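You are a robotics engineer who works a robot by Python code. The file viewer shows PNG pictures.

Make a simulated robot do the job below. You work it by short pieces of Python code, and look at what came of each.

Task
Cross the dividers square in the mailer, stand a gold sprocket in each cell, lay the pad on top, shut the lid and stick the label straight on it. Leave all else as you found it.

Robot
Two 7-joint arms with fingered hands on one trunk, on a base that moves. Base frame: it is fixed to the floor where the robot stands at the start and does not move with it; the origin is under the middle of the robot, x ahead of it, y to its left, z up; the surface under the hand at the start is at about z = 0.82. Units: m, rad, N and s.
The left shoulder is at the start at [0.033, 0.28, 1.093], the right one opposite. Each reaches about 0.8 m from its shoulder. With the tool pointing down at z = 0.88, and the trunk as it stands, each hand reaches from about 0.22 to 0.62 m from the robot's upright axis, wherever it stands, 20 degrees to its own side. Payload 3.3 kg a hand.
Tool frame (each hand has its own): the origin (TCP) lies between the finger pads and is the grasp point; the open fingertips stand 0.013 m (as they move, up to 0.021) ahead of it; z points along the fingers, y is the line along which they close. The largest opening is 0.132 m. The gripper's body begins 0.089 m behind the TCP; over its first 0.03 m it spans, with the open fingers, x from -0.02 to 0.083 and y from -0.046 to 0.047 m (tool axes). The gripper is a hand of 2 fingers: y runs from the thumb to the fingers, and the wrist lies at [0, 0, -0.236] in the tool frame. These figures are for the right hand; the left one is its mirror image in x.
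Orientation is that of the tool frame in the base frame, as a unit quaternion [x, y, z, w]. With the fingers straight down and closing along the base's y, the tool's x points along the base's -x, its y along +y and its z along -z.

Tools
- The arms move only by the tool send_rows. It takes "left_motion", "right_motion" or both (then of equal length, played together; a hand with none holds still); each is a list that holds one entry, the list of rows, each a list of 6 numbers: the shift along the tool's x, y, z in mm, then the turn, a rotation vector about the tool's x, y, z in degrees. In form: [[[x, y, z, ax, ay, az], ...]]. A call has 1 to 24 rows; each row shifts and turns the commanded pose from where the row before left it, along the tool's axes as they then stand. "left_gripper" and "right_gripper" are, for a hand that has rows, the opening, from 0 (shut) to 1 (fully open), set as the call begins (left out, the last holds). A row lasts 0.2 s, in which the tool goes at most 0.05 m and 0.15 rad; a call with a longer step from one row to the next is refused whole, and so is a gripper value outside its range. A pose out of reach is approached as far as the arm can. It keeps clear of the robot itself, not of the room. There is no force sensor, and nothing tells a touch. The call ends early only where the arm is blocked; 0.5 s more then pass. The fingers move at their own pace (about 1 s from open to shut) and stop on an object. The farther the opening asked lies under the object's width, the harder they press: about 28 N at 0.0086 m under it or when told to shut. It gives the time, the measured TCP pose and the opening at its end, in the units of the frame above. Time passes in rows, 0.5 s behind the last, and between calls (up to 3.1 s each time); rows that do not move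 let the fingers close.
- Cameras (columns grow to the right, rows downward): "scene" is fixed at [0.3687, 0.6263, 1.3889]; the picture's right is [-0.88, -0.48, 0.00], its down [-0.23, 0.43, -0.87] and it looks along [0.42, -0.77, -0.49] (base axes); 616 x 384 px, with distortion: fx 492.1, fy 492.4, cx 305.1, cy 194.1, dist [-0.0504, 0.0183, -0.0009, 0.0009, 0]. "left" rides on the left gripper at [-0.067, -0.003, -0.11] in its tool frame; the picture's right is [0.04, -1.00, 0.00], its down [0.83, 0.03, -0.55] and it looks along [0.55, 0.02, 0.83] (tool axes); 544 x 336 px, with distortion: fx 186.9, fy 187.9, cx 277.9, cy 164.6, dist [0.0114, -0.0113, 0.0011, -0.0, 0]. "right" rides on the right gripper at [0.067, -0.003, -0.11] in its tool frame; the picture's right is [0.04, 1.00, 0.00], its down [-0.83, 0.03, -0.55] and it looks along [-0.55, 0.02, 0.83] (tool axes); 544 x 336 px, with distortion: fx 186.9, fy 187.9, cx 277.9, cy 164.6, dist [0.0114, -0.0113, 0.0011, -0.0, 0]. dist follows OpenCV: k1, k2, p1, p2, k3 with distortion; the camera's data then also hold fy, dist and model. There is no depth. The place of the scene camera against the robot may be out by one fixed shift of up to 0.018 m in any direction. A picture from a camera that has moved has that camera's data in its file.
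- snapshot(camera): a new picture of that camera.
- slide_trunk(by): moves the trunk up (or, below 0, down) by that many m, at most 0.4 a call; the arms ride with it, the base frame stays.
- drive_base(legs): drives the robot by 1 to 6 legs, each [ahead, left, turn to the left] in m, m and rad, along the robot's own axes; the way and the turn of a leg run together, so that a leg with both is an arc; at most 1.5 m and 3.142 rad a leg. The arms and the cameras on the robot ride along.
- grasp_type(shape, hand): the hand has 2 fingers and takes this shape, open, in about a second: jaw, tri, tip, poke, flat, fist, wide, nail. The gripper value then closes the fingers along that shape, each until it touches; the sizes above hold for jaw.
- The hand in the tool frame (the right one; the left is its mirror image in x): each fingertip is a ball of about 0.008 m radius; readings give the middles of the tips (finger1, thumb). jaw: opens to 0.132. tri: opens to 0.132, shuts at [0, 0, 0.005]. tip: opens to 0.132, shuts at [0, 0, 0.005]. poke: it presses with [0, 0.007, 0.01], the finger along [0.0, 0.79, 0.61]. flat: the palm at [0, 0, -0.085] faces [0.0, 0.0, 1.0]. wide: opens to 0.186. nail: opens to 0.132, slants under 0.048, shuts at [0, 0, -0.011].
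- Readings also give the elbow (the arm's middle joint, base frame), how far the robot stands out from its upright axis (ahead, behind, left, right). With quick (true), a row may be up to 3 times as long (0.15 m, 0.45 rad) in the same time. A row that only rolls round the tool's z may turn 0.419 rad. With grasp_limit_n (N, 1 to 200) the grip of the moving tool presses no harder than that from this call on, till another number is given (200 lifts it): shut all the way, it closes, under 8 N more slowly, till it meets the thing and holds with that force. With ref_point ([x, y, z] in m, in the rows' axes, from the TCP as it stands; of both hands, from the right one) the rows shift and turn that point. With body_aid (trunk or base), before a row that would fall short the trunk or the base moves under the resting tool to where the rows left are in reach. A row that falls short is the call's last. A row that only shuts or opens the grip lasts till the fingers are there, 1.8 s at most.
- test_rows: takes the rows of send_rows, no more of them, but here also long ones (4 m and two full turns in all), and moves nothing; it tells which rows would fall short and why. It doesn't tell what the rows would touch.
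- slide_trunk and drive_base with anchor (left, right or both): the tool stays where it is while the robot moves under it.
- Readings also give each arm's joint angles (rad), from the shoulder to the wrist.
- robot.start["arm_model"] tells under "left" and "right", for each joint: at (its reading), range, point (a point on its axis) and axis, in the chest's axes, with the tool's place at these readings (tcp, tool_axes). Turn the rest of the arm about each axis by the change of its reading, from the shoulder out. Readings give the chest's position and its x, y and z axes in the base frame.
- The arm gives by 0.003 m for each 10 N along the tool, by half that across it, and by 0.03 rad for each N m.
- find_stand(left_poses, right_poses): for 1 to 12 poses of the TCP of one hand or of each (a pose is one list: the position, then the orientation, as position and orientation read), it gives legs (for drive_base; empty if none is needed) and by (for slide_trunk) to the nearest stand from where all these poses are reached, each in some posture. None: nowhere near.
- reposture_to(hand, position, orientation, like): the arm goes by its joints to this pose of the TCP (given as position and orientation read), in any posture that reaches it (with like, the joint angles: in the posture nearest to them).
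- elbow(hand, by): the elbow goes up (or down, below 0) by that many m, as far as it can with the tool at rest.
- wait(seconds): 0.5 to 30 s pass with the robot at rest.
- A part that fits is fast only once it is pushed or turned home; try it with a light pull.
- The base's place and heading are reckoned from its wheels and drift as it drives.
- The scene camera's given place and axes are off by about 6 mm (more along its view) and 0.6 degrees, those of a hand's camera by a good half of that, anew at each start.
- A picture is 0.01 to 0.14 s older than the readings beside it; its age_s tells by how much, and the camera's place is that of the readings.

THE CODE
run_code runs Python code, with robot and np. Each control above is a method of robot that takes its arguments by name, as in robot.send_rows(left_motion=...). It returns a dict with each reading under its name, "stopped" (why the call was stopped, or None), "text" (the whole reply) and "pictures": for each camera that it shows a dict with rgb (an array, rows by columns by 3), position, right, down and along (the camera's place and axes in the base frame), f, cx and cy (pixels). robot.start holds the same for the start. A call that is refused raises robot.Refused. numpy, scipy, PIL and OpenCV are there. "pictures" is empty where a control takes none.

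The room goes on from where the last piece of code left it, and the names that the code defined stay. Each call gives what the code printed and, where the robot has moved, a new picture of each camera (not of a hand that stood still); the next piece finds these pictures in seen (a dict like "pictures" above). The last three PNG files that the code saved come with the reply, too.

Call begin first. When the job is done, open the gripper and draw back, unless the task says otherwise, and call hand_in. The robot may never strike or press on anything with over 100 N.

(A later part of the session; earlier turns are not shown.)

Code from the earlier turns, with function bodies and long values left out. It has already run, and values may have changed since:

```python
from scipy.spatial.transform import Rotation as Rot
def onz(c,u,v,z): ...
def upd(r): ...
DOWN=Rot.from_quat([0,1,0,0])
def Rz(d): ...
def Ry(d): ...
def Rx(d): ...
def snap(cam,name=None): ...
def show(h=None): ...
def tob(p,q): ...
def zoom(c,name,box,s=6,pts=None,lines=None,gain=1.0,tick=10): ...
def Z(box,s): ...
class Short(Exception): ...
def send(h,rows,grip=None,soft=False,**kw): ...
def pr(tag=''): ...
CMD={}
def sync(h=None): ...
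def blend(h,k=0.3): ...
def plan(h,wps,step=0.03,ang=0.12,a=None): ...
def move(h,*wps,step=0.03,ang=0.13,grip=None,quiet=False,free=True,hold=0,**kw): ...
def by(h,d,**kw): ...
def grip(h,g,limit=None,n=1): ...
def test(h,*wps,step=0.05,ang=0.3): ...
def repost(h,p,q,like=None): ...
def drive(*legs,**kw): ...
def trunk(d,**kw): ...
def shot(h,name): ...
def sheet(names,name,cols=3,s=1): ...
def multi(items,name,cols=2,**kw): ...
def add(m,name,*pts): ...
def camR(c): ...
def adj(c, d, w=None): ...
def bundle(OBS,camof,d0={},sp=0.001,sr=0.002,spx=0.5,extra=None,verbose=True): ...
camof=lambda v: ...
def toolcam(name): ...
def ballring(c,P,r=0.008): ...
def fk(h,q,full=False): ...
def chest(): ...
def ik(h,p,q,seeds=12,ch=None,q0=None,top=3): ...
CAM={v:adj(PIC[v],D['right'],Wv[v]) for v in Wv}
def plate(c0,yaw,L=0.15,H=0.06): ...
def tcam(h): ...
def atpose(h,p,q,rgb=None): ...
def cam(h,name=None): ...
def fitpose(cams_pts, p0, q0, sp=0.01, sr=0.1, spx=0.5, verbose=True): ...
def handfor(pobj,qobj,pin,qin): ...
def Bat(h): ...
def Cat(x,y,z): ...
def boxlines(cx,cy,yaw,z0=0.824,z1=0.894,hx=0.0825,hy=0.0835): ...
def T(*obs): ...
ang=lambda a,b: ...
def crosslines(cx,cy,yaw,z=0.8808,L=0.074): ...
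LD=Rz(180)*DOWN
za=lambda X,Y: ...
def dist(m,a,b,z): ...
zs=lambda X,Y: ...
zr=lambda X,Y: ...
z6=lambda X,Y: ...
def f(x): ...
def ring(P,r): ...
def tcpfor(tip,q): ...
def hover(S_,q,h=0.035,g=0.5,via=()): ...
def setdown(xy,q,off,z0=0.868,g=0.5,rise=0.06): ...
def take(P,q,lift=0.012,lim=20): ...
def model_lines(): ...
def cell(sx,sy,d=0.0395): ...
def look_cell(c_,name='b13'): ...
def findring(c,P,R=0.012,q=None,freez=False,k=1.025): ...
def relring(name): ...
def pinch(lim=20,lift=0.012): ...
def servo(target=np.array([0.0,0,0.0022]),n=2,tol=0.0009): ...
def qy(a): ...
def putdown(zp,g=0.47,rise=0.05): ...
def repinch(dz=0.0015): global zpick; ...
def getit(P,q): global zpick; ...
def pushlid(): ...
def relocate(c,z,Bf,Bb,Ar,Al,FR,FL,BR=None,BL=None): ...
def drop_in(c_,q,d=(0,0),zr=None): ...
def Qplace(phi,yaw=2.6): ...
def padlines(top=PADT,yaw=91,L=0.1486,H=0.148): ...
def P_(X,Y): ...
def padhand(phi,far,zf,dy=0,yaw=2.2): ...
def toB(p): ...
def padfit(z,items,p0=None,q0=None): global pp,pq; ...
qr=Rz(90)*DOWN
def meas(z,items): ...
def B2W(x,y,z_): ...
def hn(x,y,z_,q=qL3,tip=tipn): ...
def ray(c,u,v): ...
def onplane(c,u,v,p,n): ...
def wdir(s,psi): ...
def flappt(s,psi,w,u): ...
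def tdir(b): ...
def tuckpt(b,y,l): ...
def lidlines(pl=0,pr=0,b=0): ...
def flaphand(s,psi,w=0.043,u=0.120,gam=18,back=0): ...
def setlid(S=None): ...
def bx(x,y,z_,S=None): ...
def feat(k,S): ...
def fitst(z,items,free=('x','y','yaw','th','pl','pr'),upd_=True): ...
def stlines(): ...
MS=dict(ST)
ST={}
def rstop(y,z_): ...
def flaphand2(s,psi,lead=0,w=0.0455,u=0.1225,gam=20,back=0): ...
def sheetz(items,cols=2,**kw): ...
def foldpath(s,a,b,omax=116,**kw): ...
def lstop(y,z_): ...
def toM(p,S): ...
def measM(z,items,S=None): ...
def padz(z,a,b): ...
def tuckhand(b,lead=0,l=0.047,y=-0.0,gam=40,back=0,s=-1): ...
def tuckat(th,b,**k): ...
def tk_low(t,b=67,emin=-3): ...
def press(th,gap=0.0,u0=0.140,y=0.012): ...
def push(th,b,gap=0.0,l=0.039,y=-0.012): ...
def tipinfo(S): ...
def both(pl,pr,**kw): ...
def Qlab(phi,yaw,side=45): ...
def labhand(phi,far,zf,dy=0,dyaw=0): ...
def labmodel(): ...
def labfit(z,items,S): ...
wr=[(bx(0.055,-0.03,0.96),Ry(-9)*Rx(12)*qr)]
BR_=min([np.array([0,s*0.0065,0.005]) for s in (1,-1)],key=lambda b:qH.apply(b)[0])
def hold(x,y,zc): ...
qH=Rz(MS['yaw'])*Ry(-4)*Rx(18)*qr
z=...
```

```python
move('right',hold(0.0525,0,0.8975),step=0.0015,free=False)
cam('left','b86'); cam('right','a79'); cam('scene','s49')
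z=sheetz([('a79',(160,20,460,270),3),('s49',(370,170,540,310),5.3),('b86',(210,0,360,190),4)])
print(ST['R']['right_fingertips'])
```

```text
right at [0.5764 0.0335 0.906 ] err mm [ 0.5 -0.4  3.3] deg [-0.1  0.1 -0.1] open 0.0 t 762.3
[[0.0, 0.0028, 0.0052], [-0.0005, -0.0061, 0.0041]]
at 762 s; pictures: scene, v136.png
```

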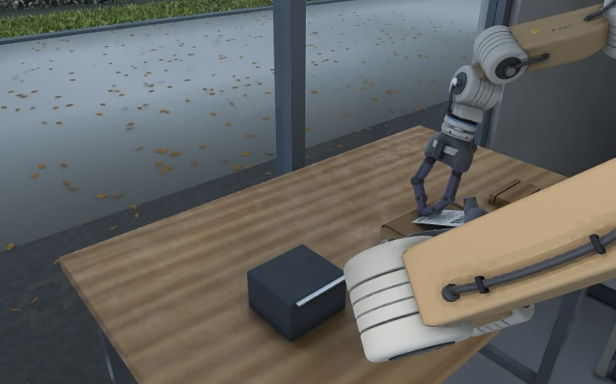

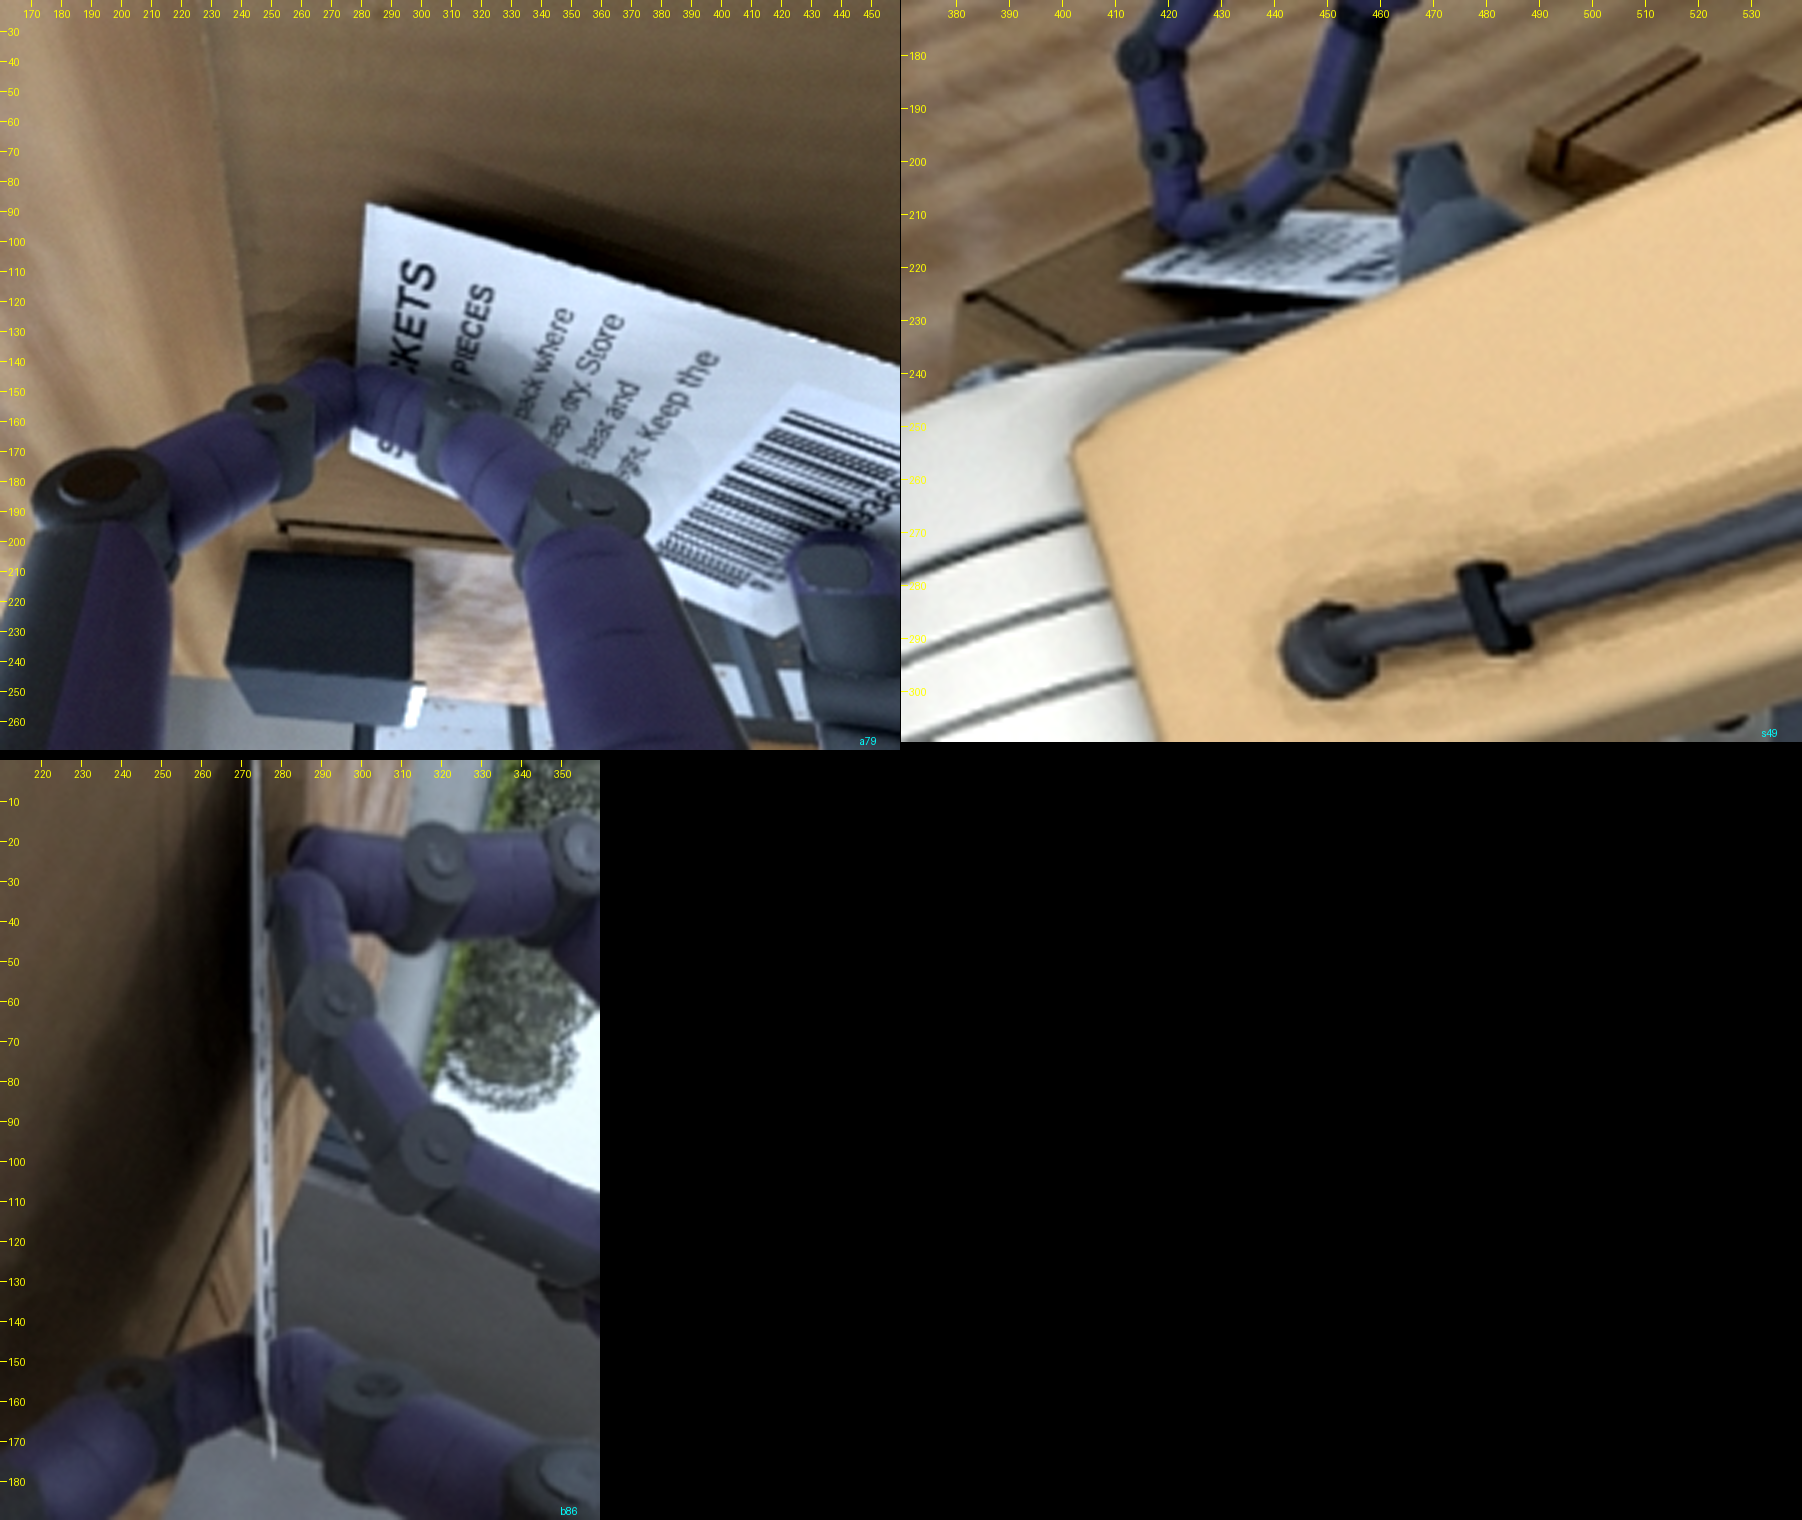

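```python
grip('left',0.1,limit=200)
cam('right','a80')
P,Q=CMD['left']; d=Rz(MS['yaw']).apply([-1,0,0])
Pr,Qr=CMD['right']
n=8
both([(P+d*0.04*(i+1)/n+[0,0,0.002*(i+1)/n],Q) for i in range(n)],[(Pr+[0,0,-0.002*min(1,(i+1)/5)],Qr) for i in range(n)])
cam('left','b87'); cam('right','a81'); cam('scene','s50')
z=sheetz([('a80',(200,20,544,270),2.6),('a81',(200,20,544,270),2.6),('s50',(370,170,540,310),4.6),('b87',(150,0,400,190),3.4)])
```

```text
left open 0.0134 tips [[0.0001, 0.0165, 0.0061], [-0.0006, -0.0155, 0.0043]]
left [0.4393 0.0385 0.9328] err [ 0.9 -1.9 -0.3]
right [0.5756 0.033  0.9039] err [-0.3 -0.9  3.2]
at 766 s; pictures: scene, left, v137.png
```

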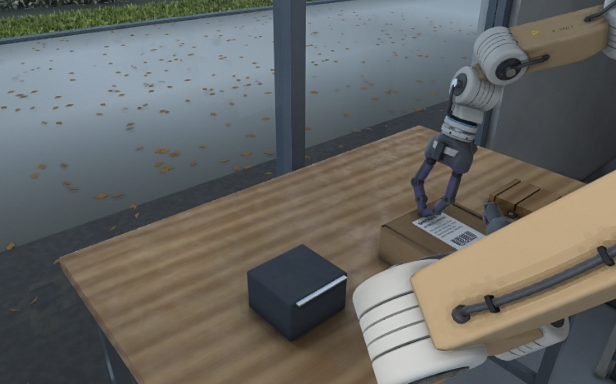

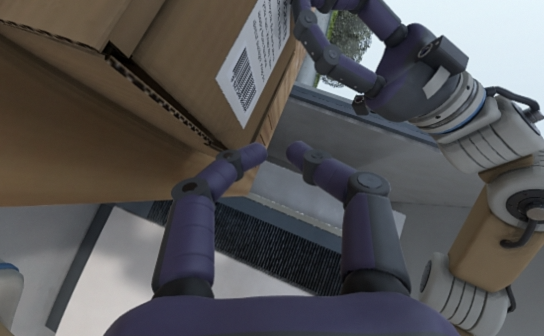

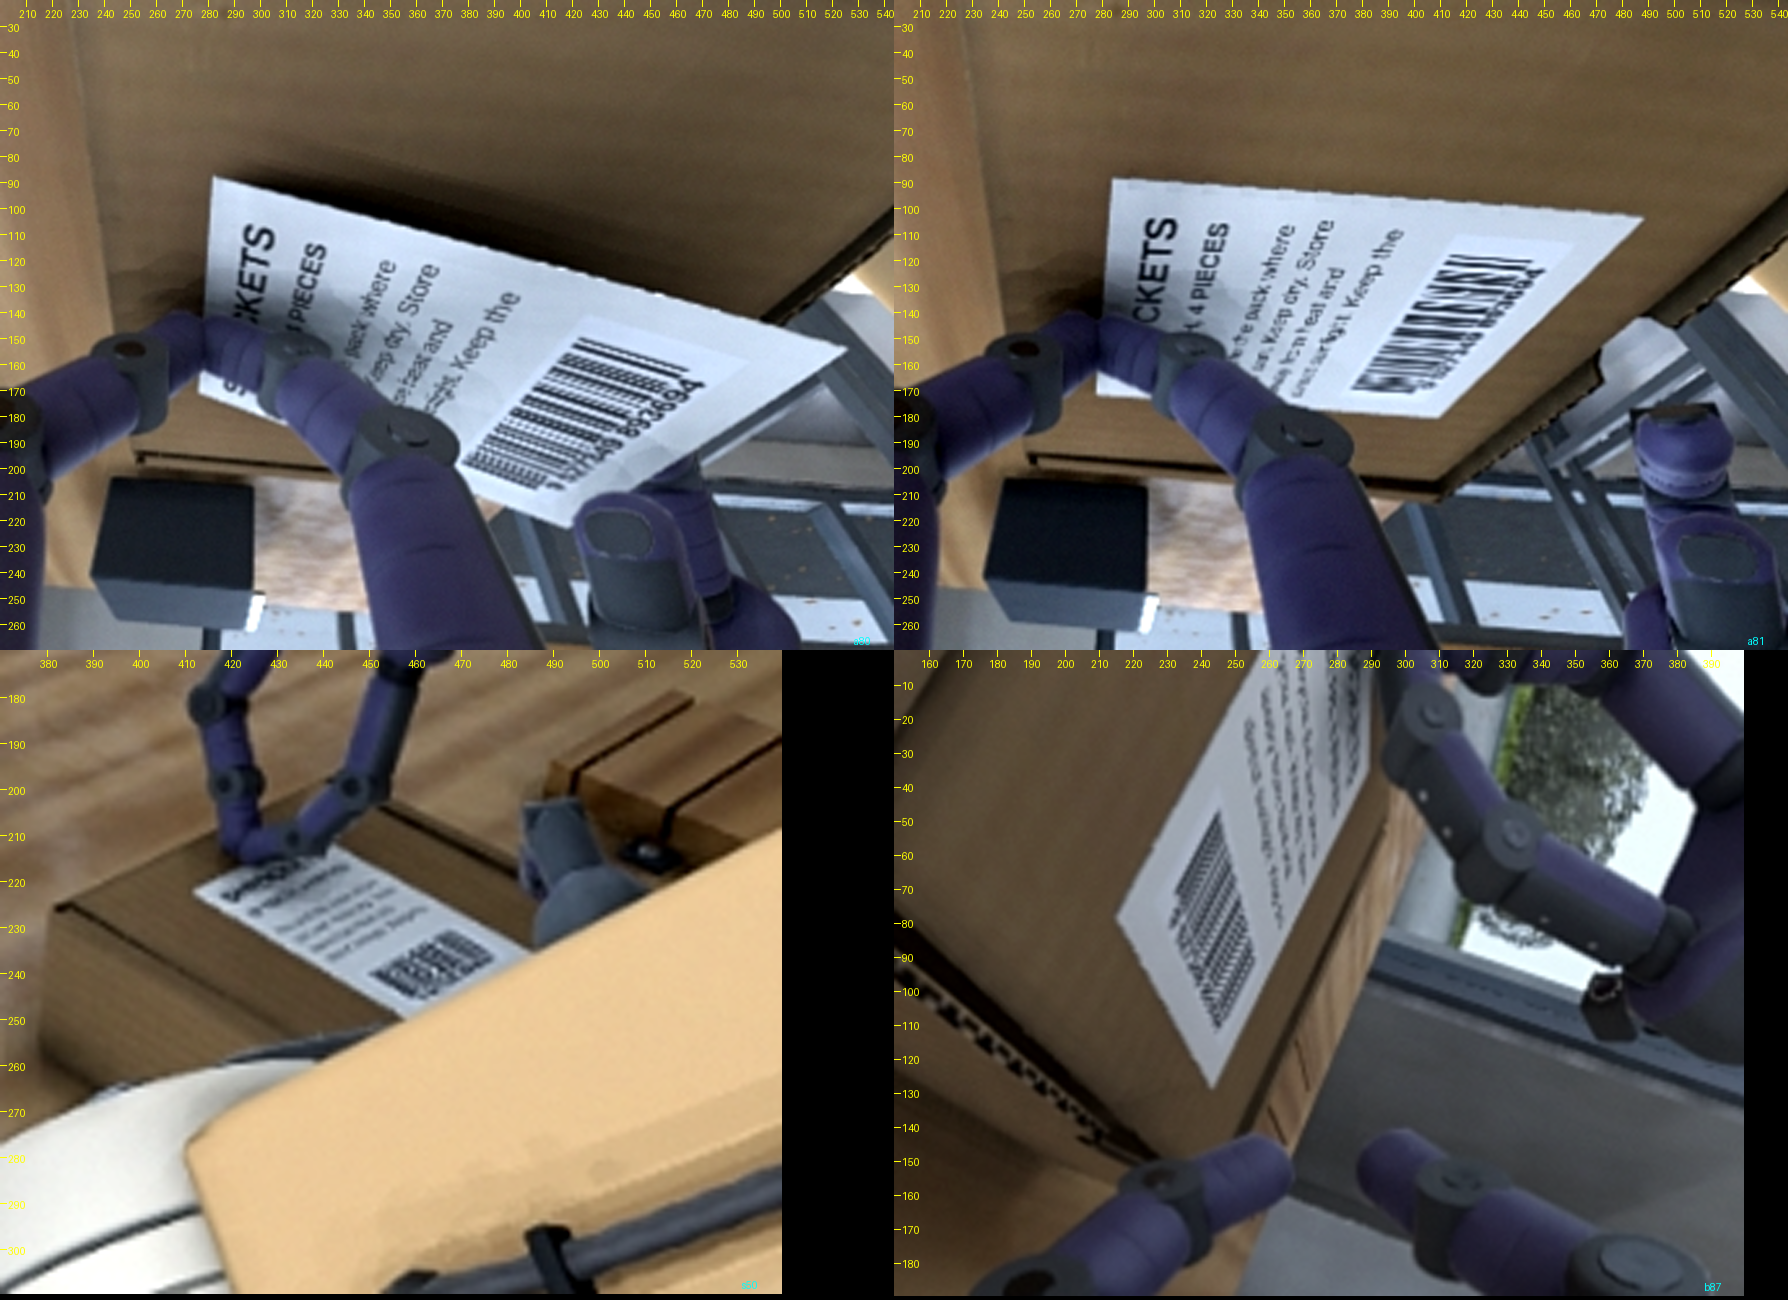

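```python
P,Q=CMD['left']
qv=Rx(-25)*Rz(-90)*LD
wl=[(P+[0.0,0.04,0.05],Q),(np.array([0.47,0.16,1.0]),Rot.concatenate([Q,qv]).mean()),(np.array([0.51,0.21,1.04]),qv)]
if test('left',*wl): move('left',*wl,grip=1)
move('right',hold(0.0525,0,0.91),step=0.004,quiet=True)
wr=[(bx(0.0,-0.04,0.99),Ry(-3)*Rx(3)*qr)]
if test('right',*wr): move('right',*wr,grip=1,hold=2)
cam('left','b88'); cam('right','a82'); cam('scene','s51')
z=sheetz([('a82',(180,50,390,230),4.4),('b88',(200,70,350,200),6),('s51',(370,180,540,310),5.3)])
```

```text
every row is in reach
left at [0.5101 0.2104 1.0415] err mm [0.1 0.4 1.5] deg [0.1 0.  0.2] open 0.1308 t 768.6
every row is in reach
right at [ 0.5132 -0.0024  0.9923] err mm [-3.2  0.8  2.3] deg [ 0.2  0.2 -0.2] open 0.1316 t 771.1
at 771 s; pictures: scene, right, left, v138.png
```

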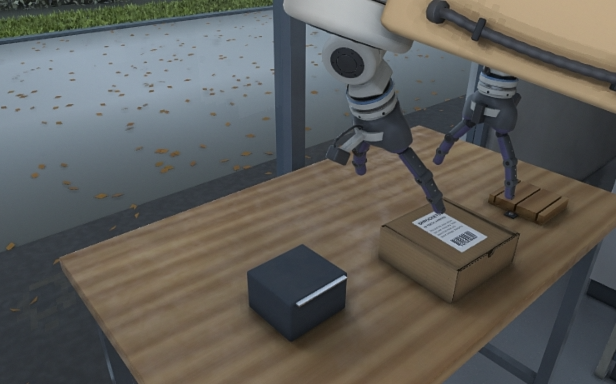

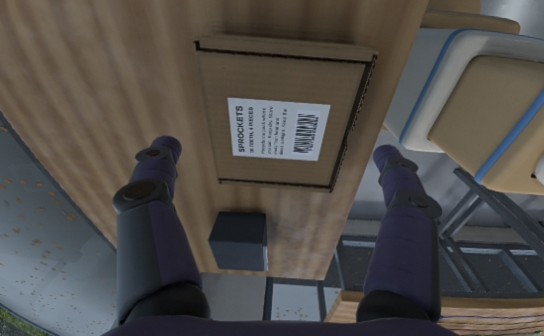

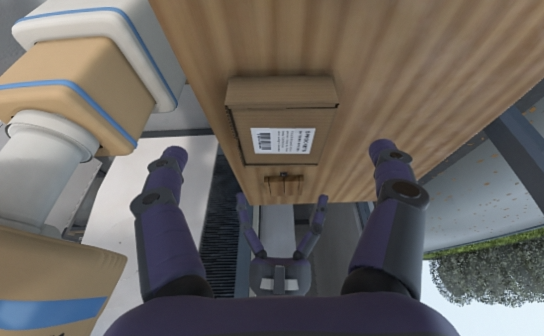

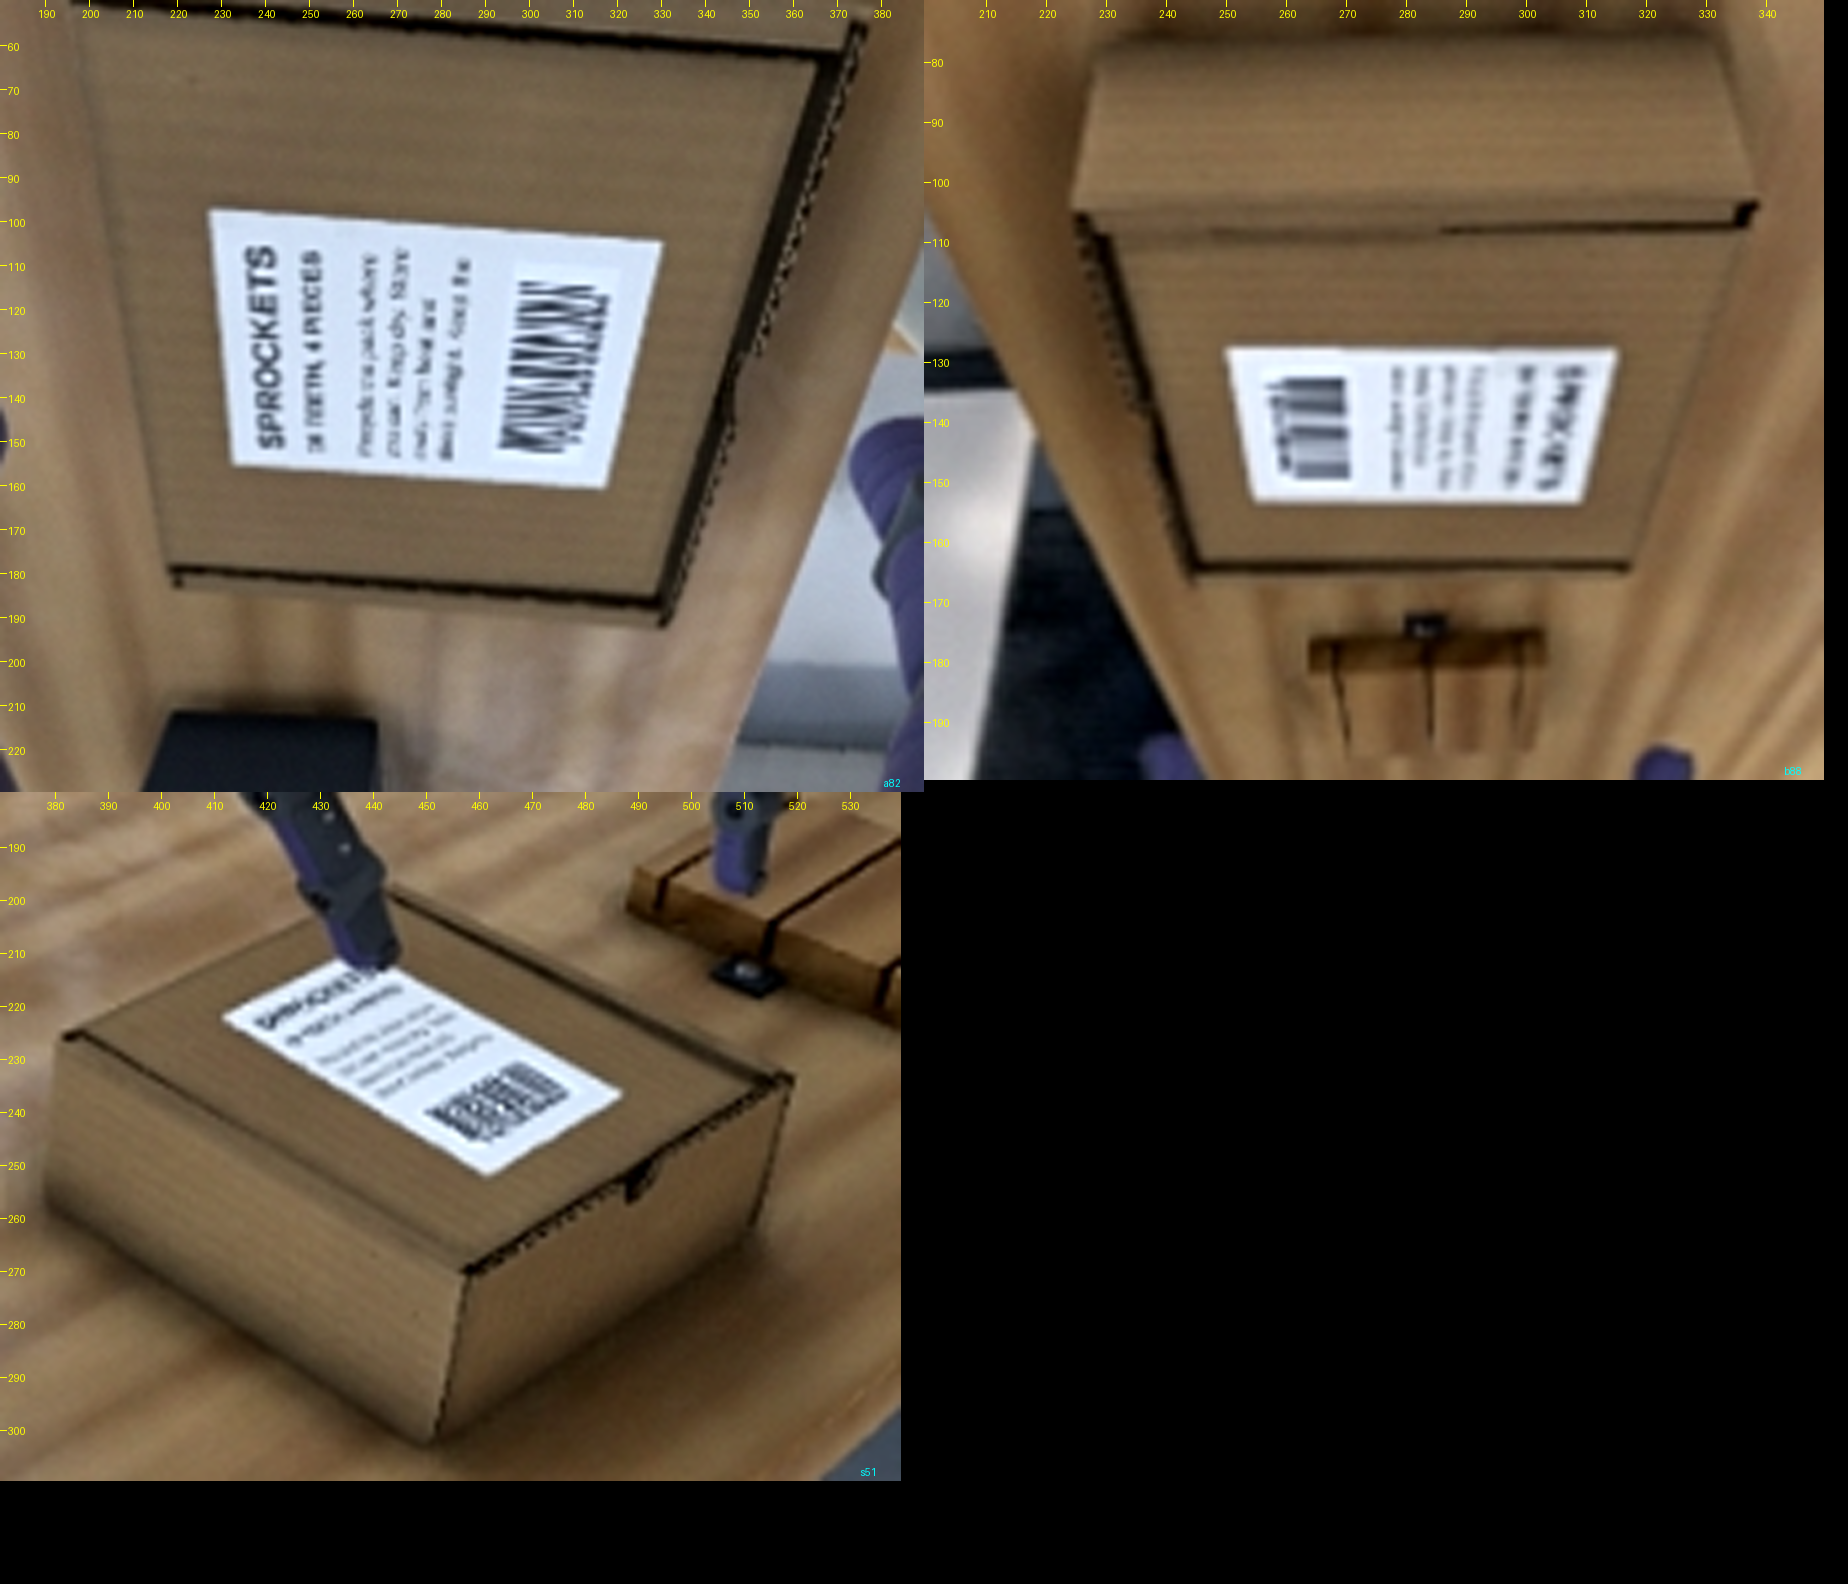

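```python
def zl(x): return 0.889-0.004*(0.085-x)/0.165
def onlid(z,XY):
    t=z(*XY); p=toM(onz(CAM[t[0]],*t[1:],0.888),MS); return toM(onz(CAM[t[0]],*t[1:],zl(p[0])),MS)
def rep(z,lab,edges):
    L={k:onlid(z,v) for k,v in lab.items()}
    print({k:(v[:2]*1000).round(1) for k,v in L.items()})
    print('label long edges',ang(L['FR'],L['BR']),ang(L['FL'],L['BL']),'short',ang(L['FR'],L['FL'])-90,ang(L['BR'],L['BL'])-90)
    for k,(a,b) in edges.items():
        pa,pb=onlid(z,a),onlid(z,b); print(k,(pa[:2]*1000).round(1),(pb[:2]*1000).round(1),round(ang(pa,pb),2))
rep(z,dict(BR=(208,208),FR=(663,242),FL=(607,490),BL=(232,464)),dict(right=((817,62),(120,13)),left=((652,598),(178,566)),front=((817,62),(652,598))))
rep(z,dict(FL=(1225,348),BL=(1619,349),BR=(1582,504),FR=(1255,502)),dict(right=((1200,563),(1628,563)),front=((1200,563),(1112,238))))
```

```text
{'BR': array([ 60. , -41.9]), 'FR': array([-54.2, -41.9]), 'FL': array([-54.8,  34.7]), 'BL': array([60.3, 34.8])}
label long edges 0.0032180308138649682 0.034181623790280745 short 0.4625118593732793 -0.20086774430622256
right [-78.7 -83.8] [ 75.3 -82.7] 0.4
left [-78.4  77.7] [81.9 77.7] 0.02
front [-78.7 -83.8] [-78.4  77.7] 89.89
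{'FL': array([-56.9,  35.6]), 'BL': array([59.2, 35.5]), 'BR': array([ 59.5, -43.9]), 'FR': array([-56.5, -43.2])}
label long edges -0.3397514523673483 -0.04029682314669031 short 0.2502054945860266 0.2227276624633987
right [-82.2 -84.2] [ 82.7 -83.3] 0.32
front [-82.2 -84.2] [-81.1  77.3] 89.64
at 771 s; pictures: none, as the robot has not moved
```

```python
qH=Rz(MS['yaw'])*Ry(-3)*Rx(16)*qr
def hold2(x,y,dz): return bx(x,y-0.0035,zl(x)+0.0100+dz)-qH.apply([0,0,0.0047]),qH
grip('right',0)
pts_=[(0.003,0),(0.042,-0.026),(0.042,0.026),(0.003,0.026),(-0.037,0.026),(-0.037,0),(-0.037,-0.026),(0.003,-0.026)]
if test('right',*[hold2(x,y,-0.003) for x,y in pts_]):
    for x,y in pts_:
        move('right',hold2(x,y,0.008),step=0.02,quiet=True,free=False)
        move('right',hold2(x,y,0.001),hold2(x,y,-0.0035),step=0.003,hold=4,free=False)
        move('right',hold2(x,y,0.008),step=0.006,quiet=True,free=False)
    move('right',*wr,grip=1,hold=2)
    cam('left','b89'); cam('right','a83'); cam('scene','s52')
    z=sheetz([('a83',(180,30,390,210),4.4),('b89',(200,70,350,200),6),('s52',(370,180,540,310),5.3)])
```

```text
right open 0.0257 tips [[0.0001, 0.0038, 0.0049], [0.0005, -0.0382, 0.0047]]
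every row is in reach
right at [0.519  0.0312 0.9027] err mm [-0.9 -0.7  4.7] deg [-0.1 -0.4  0. ] open 0.0 t 780.0
right at [0.5588 0.0065 0.9048] err mm [0.5 1.5 5.8] deg [-0.1 -0.4  0. ] open 0.0 t 783.9
right at [0.5609 0.0574 0.9035] err mm [1.5 0.4 4.5] deg [-0.1 -0.4  0. ] open 0.0 t 787.8
right at [0.5191 0.0588 0.9021] err mm [-1.4  0.9  4.1] deg [ 0.  -0.3  0. ] open 0.0 t 791.4
right at [0.4811 0.0603 0.9006] err mm [0.6 1.5 3.5] deg [-0.  -0.1 -0.1] open 0.0 t 795.1
right at [0.4805 0.0335 0.9002] err mm [0.5 0.7 3.1] deg [ 0.1 -0.2  0.1] open 0.0 t 798.7
right at [0.4786 0.0085 0.9017] err mm [-0.7  1.7  4.6] deg [ 0.2 -0.1 -0. ] open 0.0 t 803.0
right at [0.5212 0.0066 0.9022] err mm [1.9 0.7 4.2] deg [ 0.  -0.3 -0.1] open 0.0 t 806.8
right at [ 0.5177 -0.0039  0.9913] err mm [ 1.4 -0.6  1.3] deg [ 0.2 -0.1 -0.4] open 0.1308 t 808.8
at 809 s; pictures: scene, right, v139.png
```

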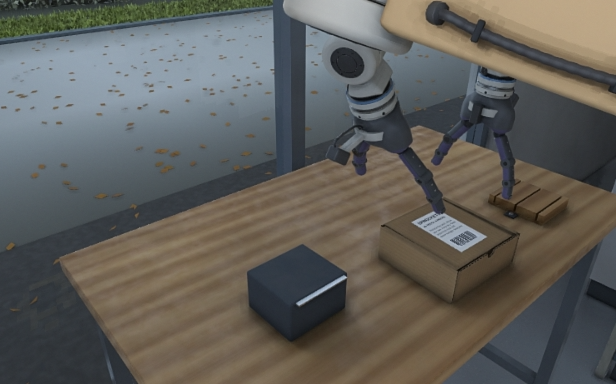

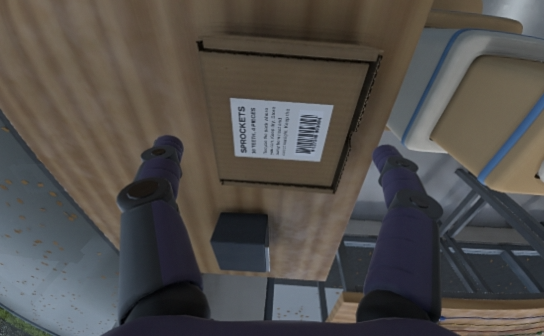

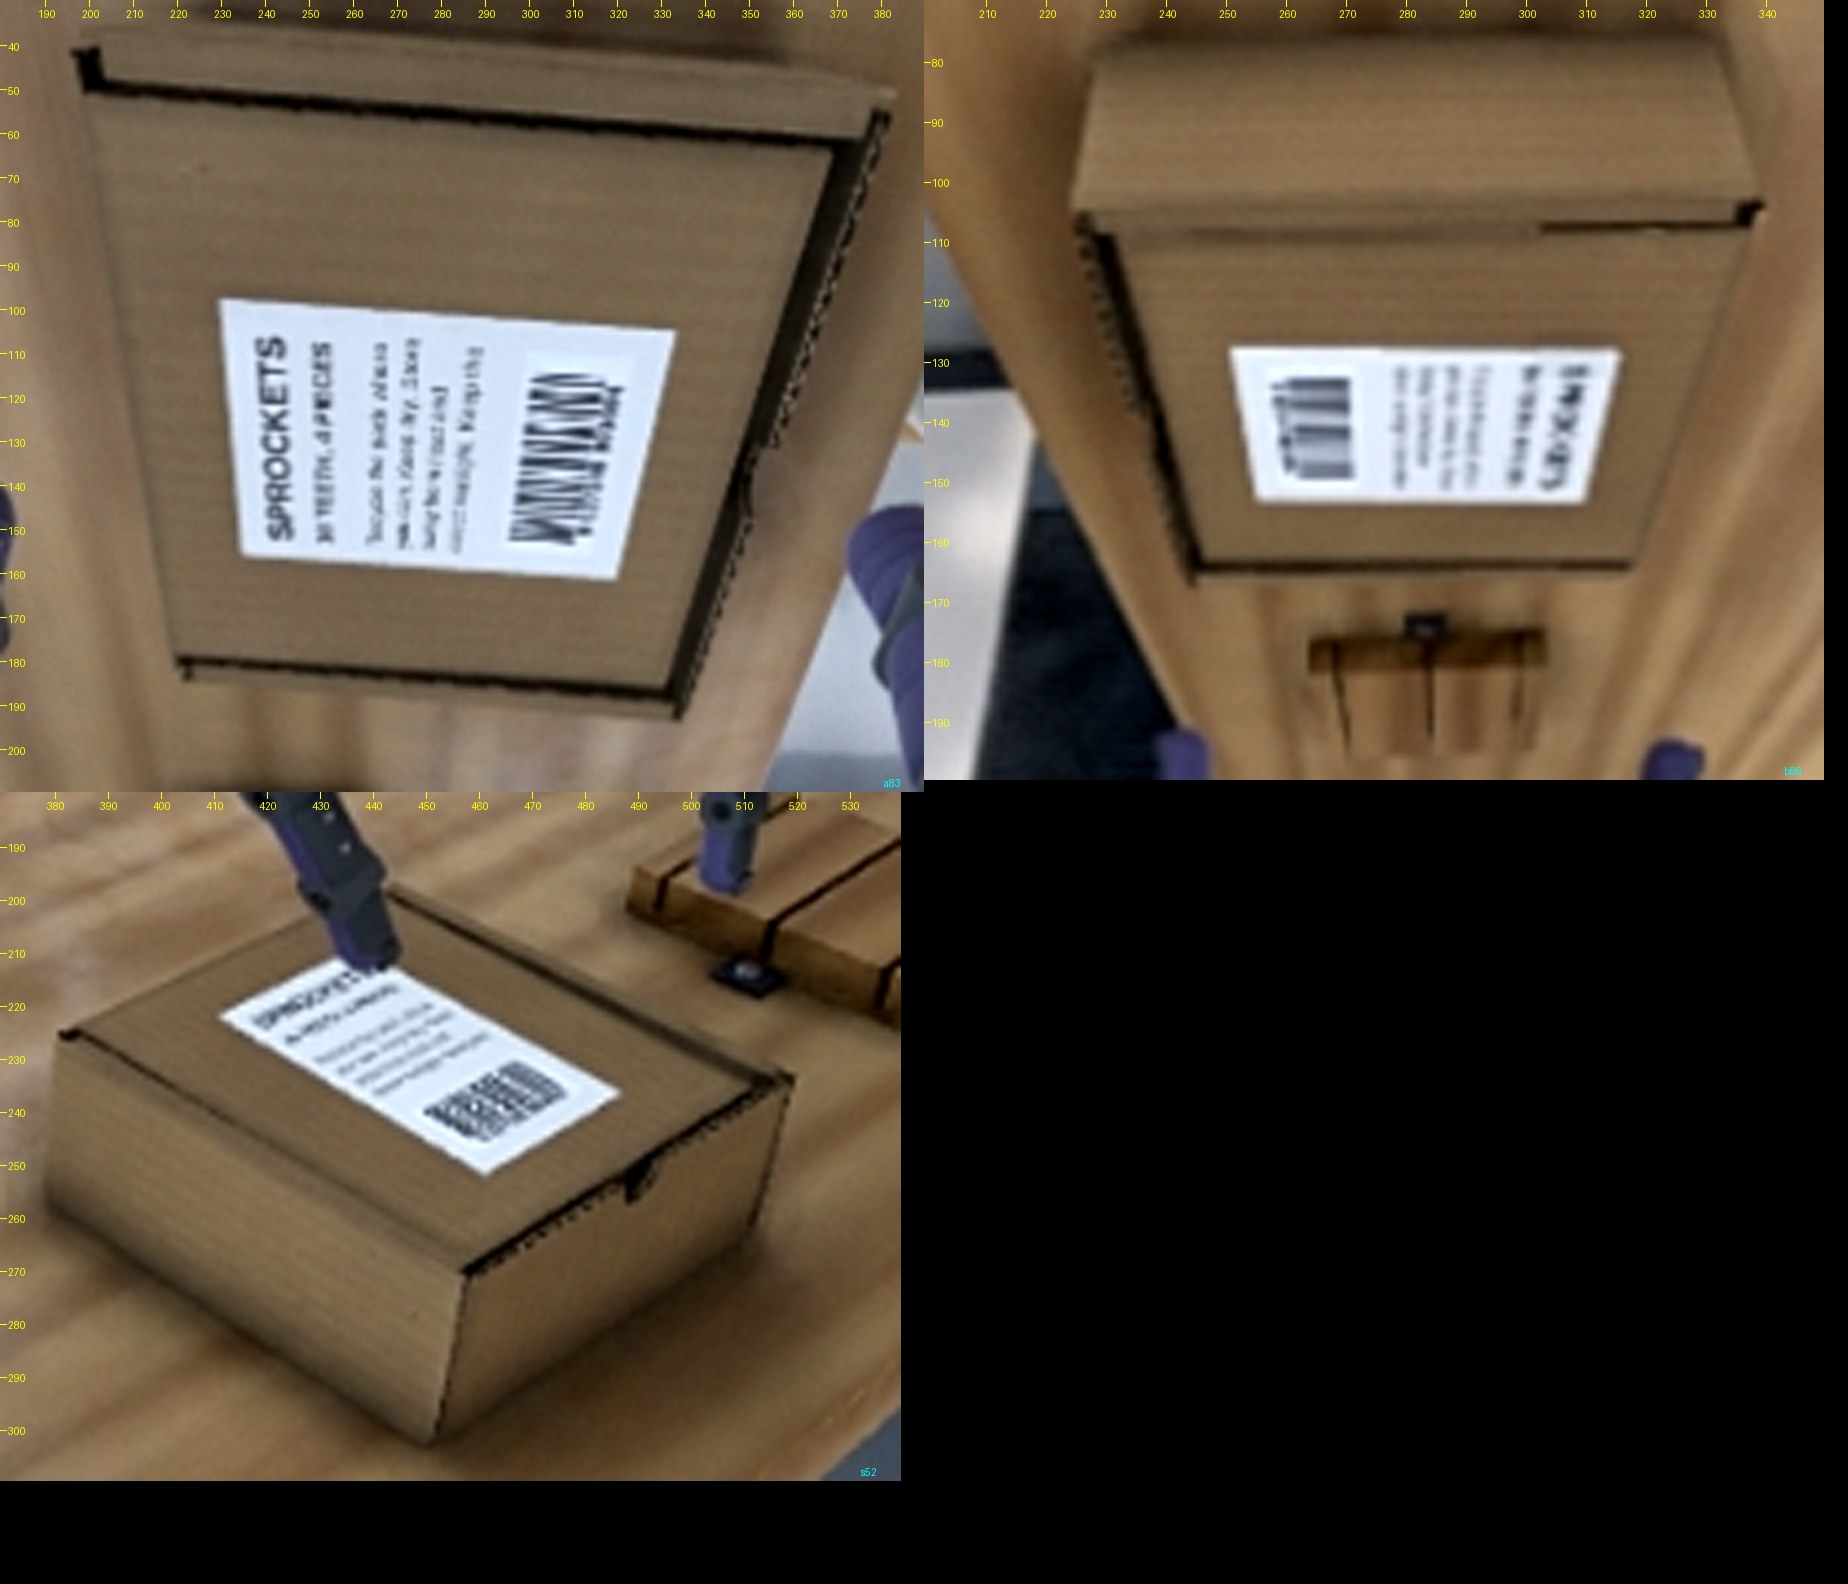

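```python
qG=Rz(MS['yaw'])*Rx(14)*qr
def hold3(x,y,dz): return bx(x,y-0.0035,zl(x)+0.0100+dz)-qG.apply([0,0,0.0047]),qG
move('right',hold3(0.003,-0.004,0.015),grip=0.5,hold=3)
move('right',hold3(0.003,-0.004,0.002),hold3(0.003,-0.004,-0.001),step=0.003,free=False)
cam('left','b90'); cam('right','a84')
move('right',hold3(0.003,0.004,-0.001),step=0.0015,free=False)
cam('left','b91'); cam('right','a85')
move('right',hold3(0.003,0.004,0.01),step=0.005,quiet=True)
move('right',*wr,grip=1,hold=2)
cam('left','b92'); cam('right','a86'); cam('scene','s53')
z=sheetz([('a84',(130,0,430,230),3),('a85',(130,0,430,230),3),('b89',(200,70,350,185),6),('b92',(200,70,350,185),6)])
```

```text
right at [0.5216 0.0312 0.9167] err mm [1.6 3.1 0.1] deg [-0.   0.1  0.3] open 0.0609 t 810.5
right at [0.5212 0.0295 0.9035] err mm [1.2 1.5 2.9] deg [ 0.  -0.4 -0.2] open 0.0657 t 812.0
right at [0.5221 0.0362 0.903 ] err mm [1.9 0.2 2.4] deg [-0.1 -0.8 -0.5] open 0.066 t 813.5
right at [ 0.519  -0.0047  0.9896] err mm [ 2.7 -1.5 -0.4] deg [ 0.   0.1 -0.2] open 0.1319 t 816.4
at 816 s; pictures: scene, v140.png
```

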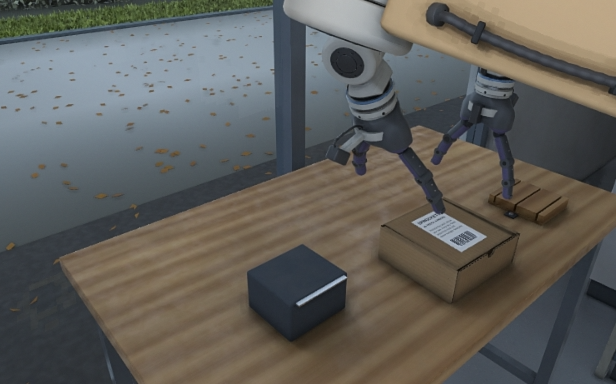

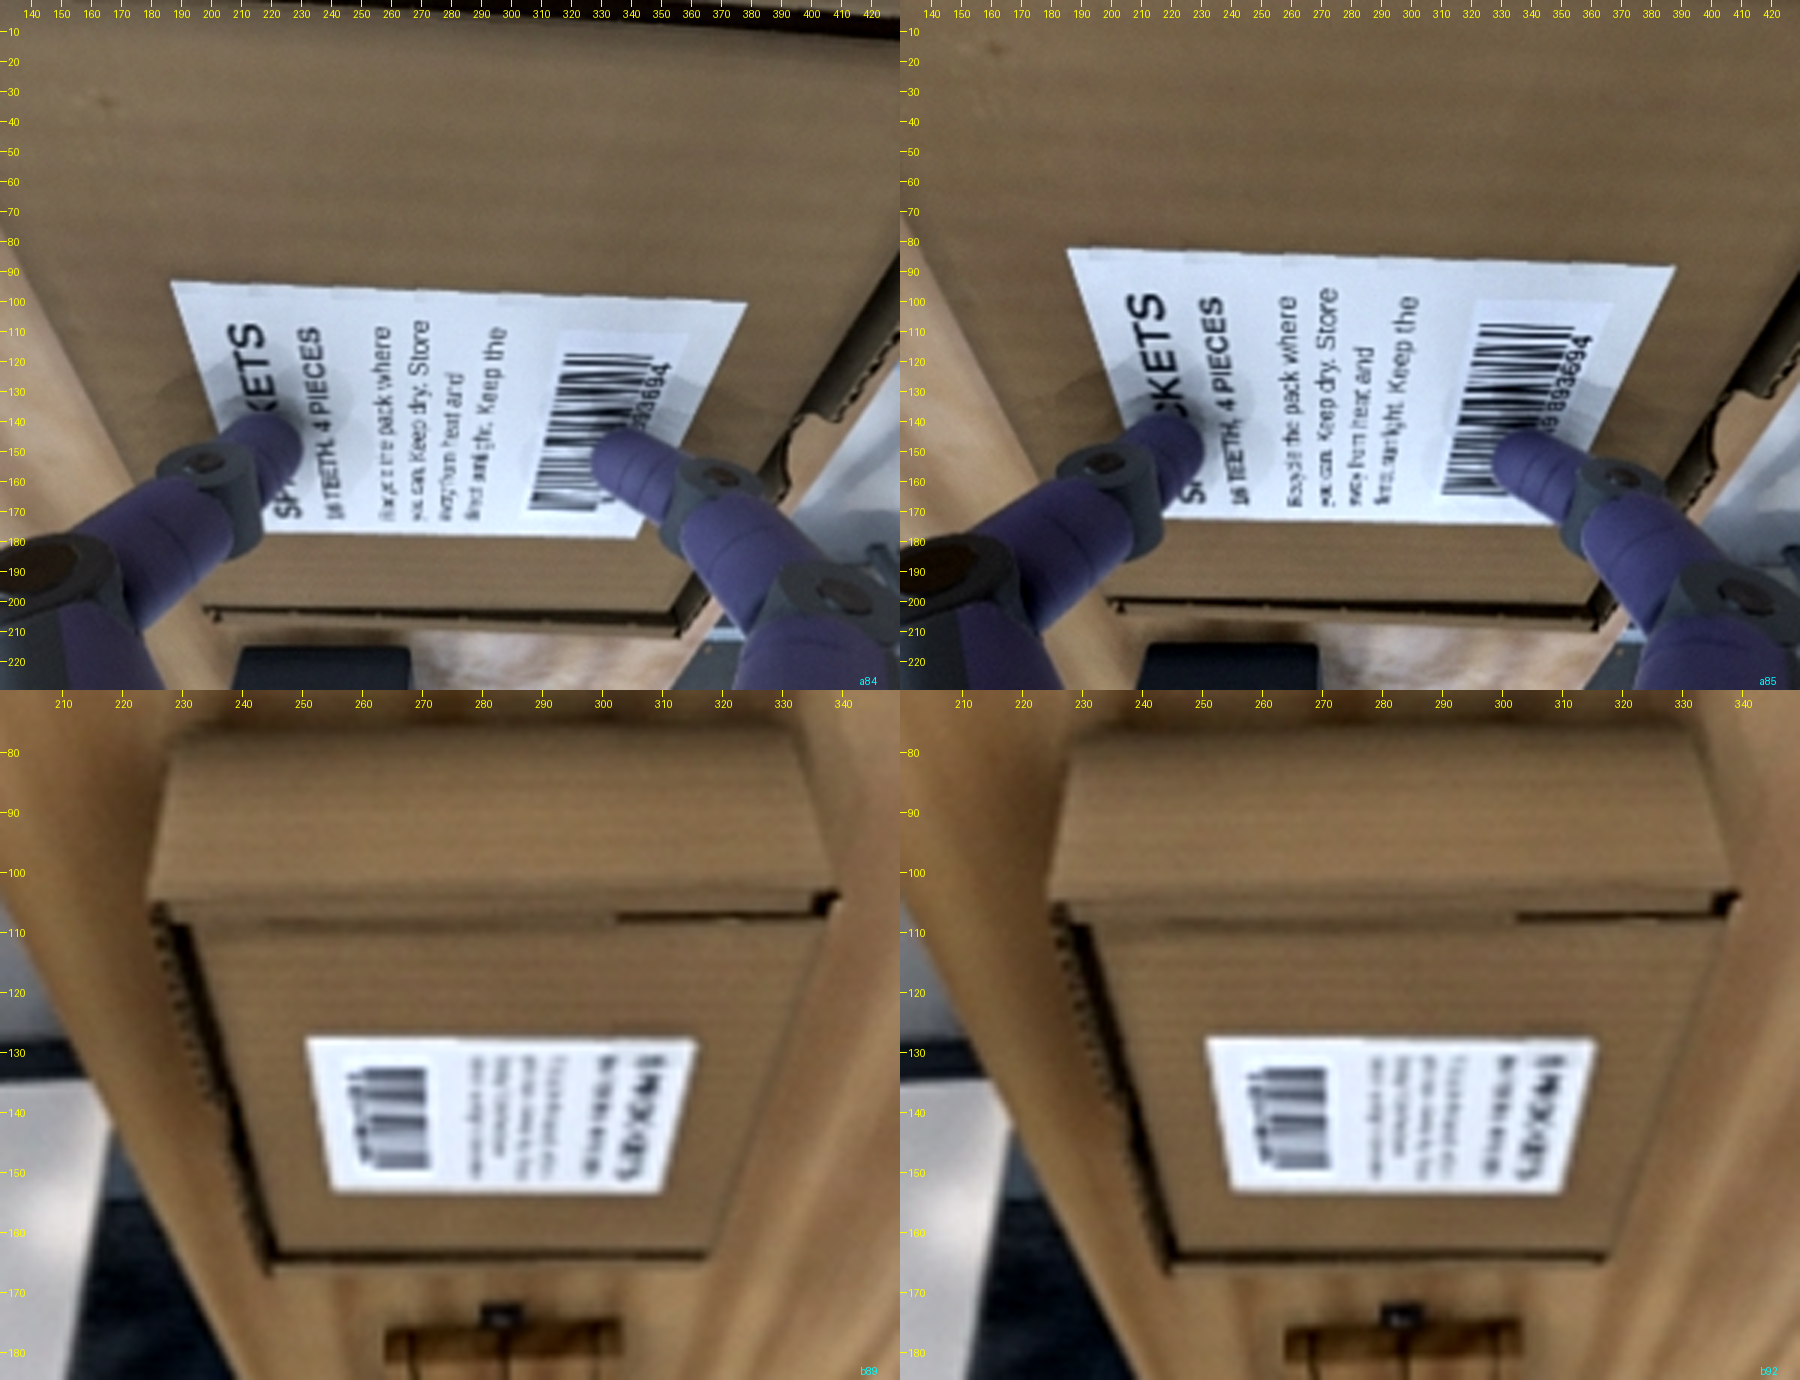

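```python
wr=[(np.array([0.48,-0.20,1.08]),Rz(45)*Ry(-10)*DOWN)]
if test('right',*wr): move('right',*wr,grip=1)
wl=[(np.array([0.46,0.30,1.10]),Rz(-45)*Ry(-10)*LD)]
if test('left',*wl): move('left',*wl,grip=1)
cam('scene','s54')
upd(robot.wait(seconds=15))
cam('left','b93'); cam('right','a87'); cam('scene','s55')
s0=robot.start['pictures']['scene']
z=sheetz([(s0,(50,100,616,384),1.6),('s55',(50,100,616,384),1.6),('s54',(370,180,540,310),5.3),('s55',(370,180,540,310),5.3)],gain=1.3)
show()
```

```text
every row is in reach
right at [ 0.4803 -0.2008  1.0765] err mm [ 0.3 -0.8 -3.5] deg [-0.1 -0.2 -0. ] open 0.1314 t 818.9
every row is in reach
left at [0.4602 0.2997 1.0999] err mm [ 0.2 -0.3 -0.1] deg [-0.1  0.  -0. ] open 0.1308 t 820.8
left p [0.4605 0.2996 1.0996] z [ 0.123 -0.123 -0.985] y [-0.708 -0.707 -0.   ] open 0.1308 q [ 2.21  0.73 -1.96  2.   -1.26  0.36  0.5 ] elb [0.29 0.5  1.41]
right p [ 0.4803 -0.2003  1.0766] z [ 0.126  0.121 -0.985] y [-0.707  0.708 -0.003] open 0.1314 q [ 2.1   0.67 -1.92  1.9  -1.26  0.29  0.44] elb [ 0.31 -0.39  1.39]
 chest [0.08   0.0465 1.2801] base [0.0874, 0.0173, -0.382] trunk [-0.562, 0.199]
at 836 s; pictures: scene, right, left, v141.png
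```

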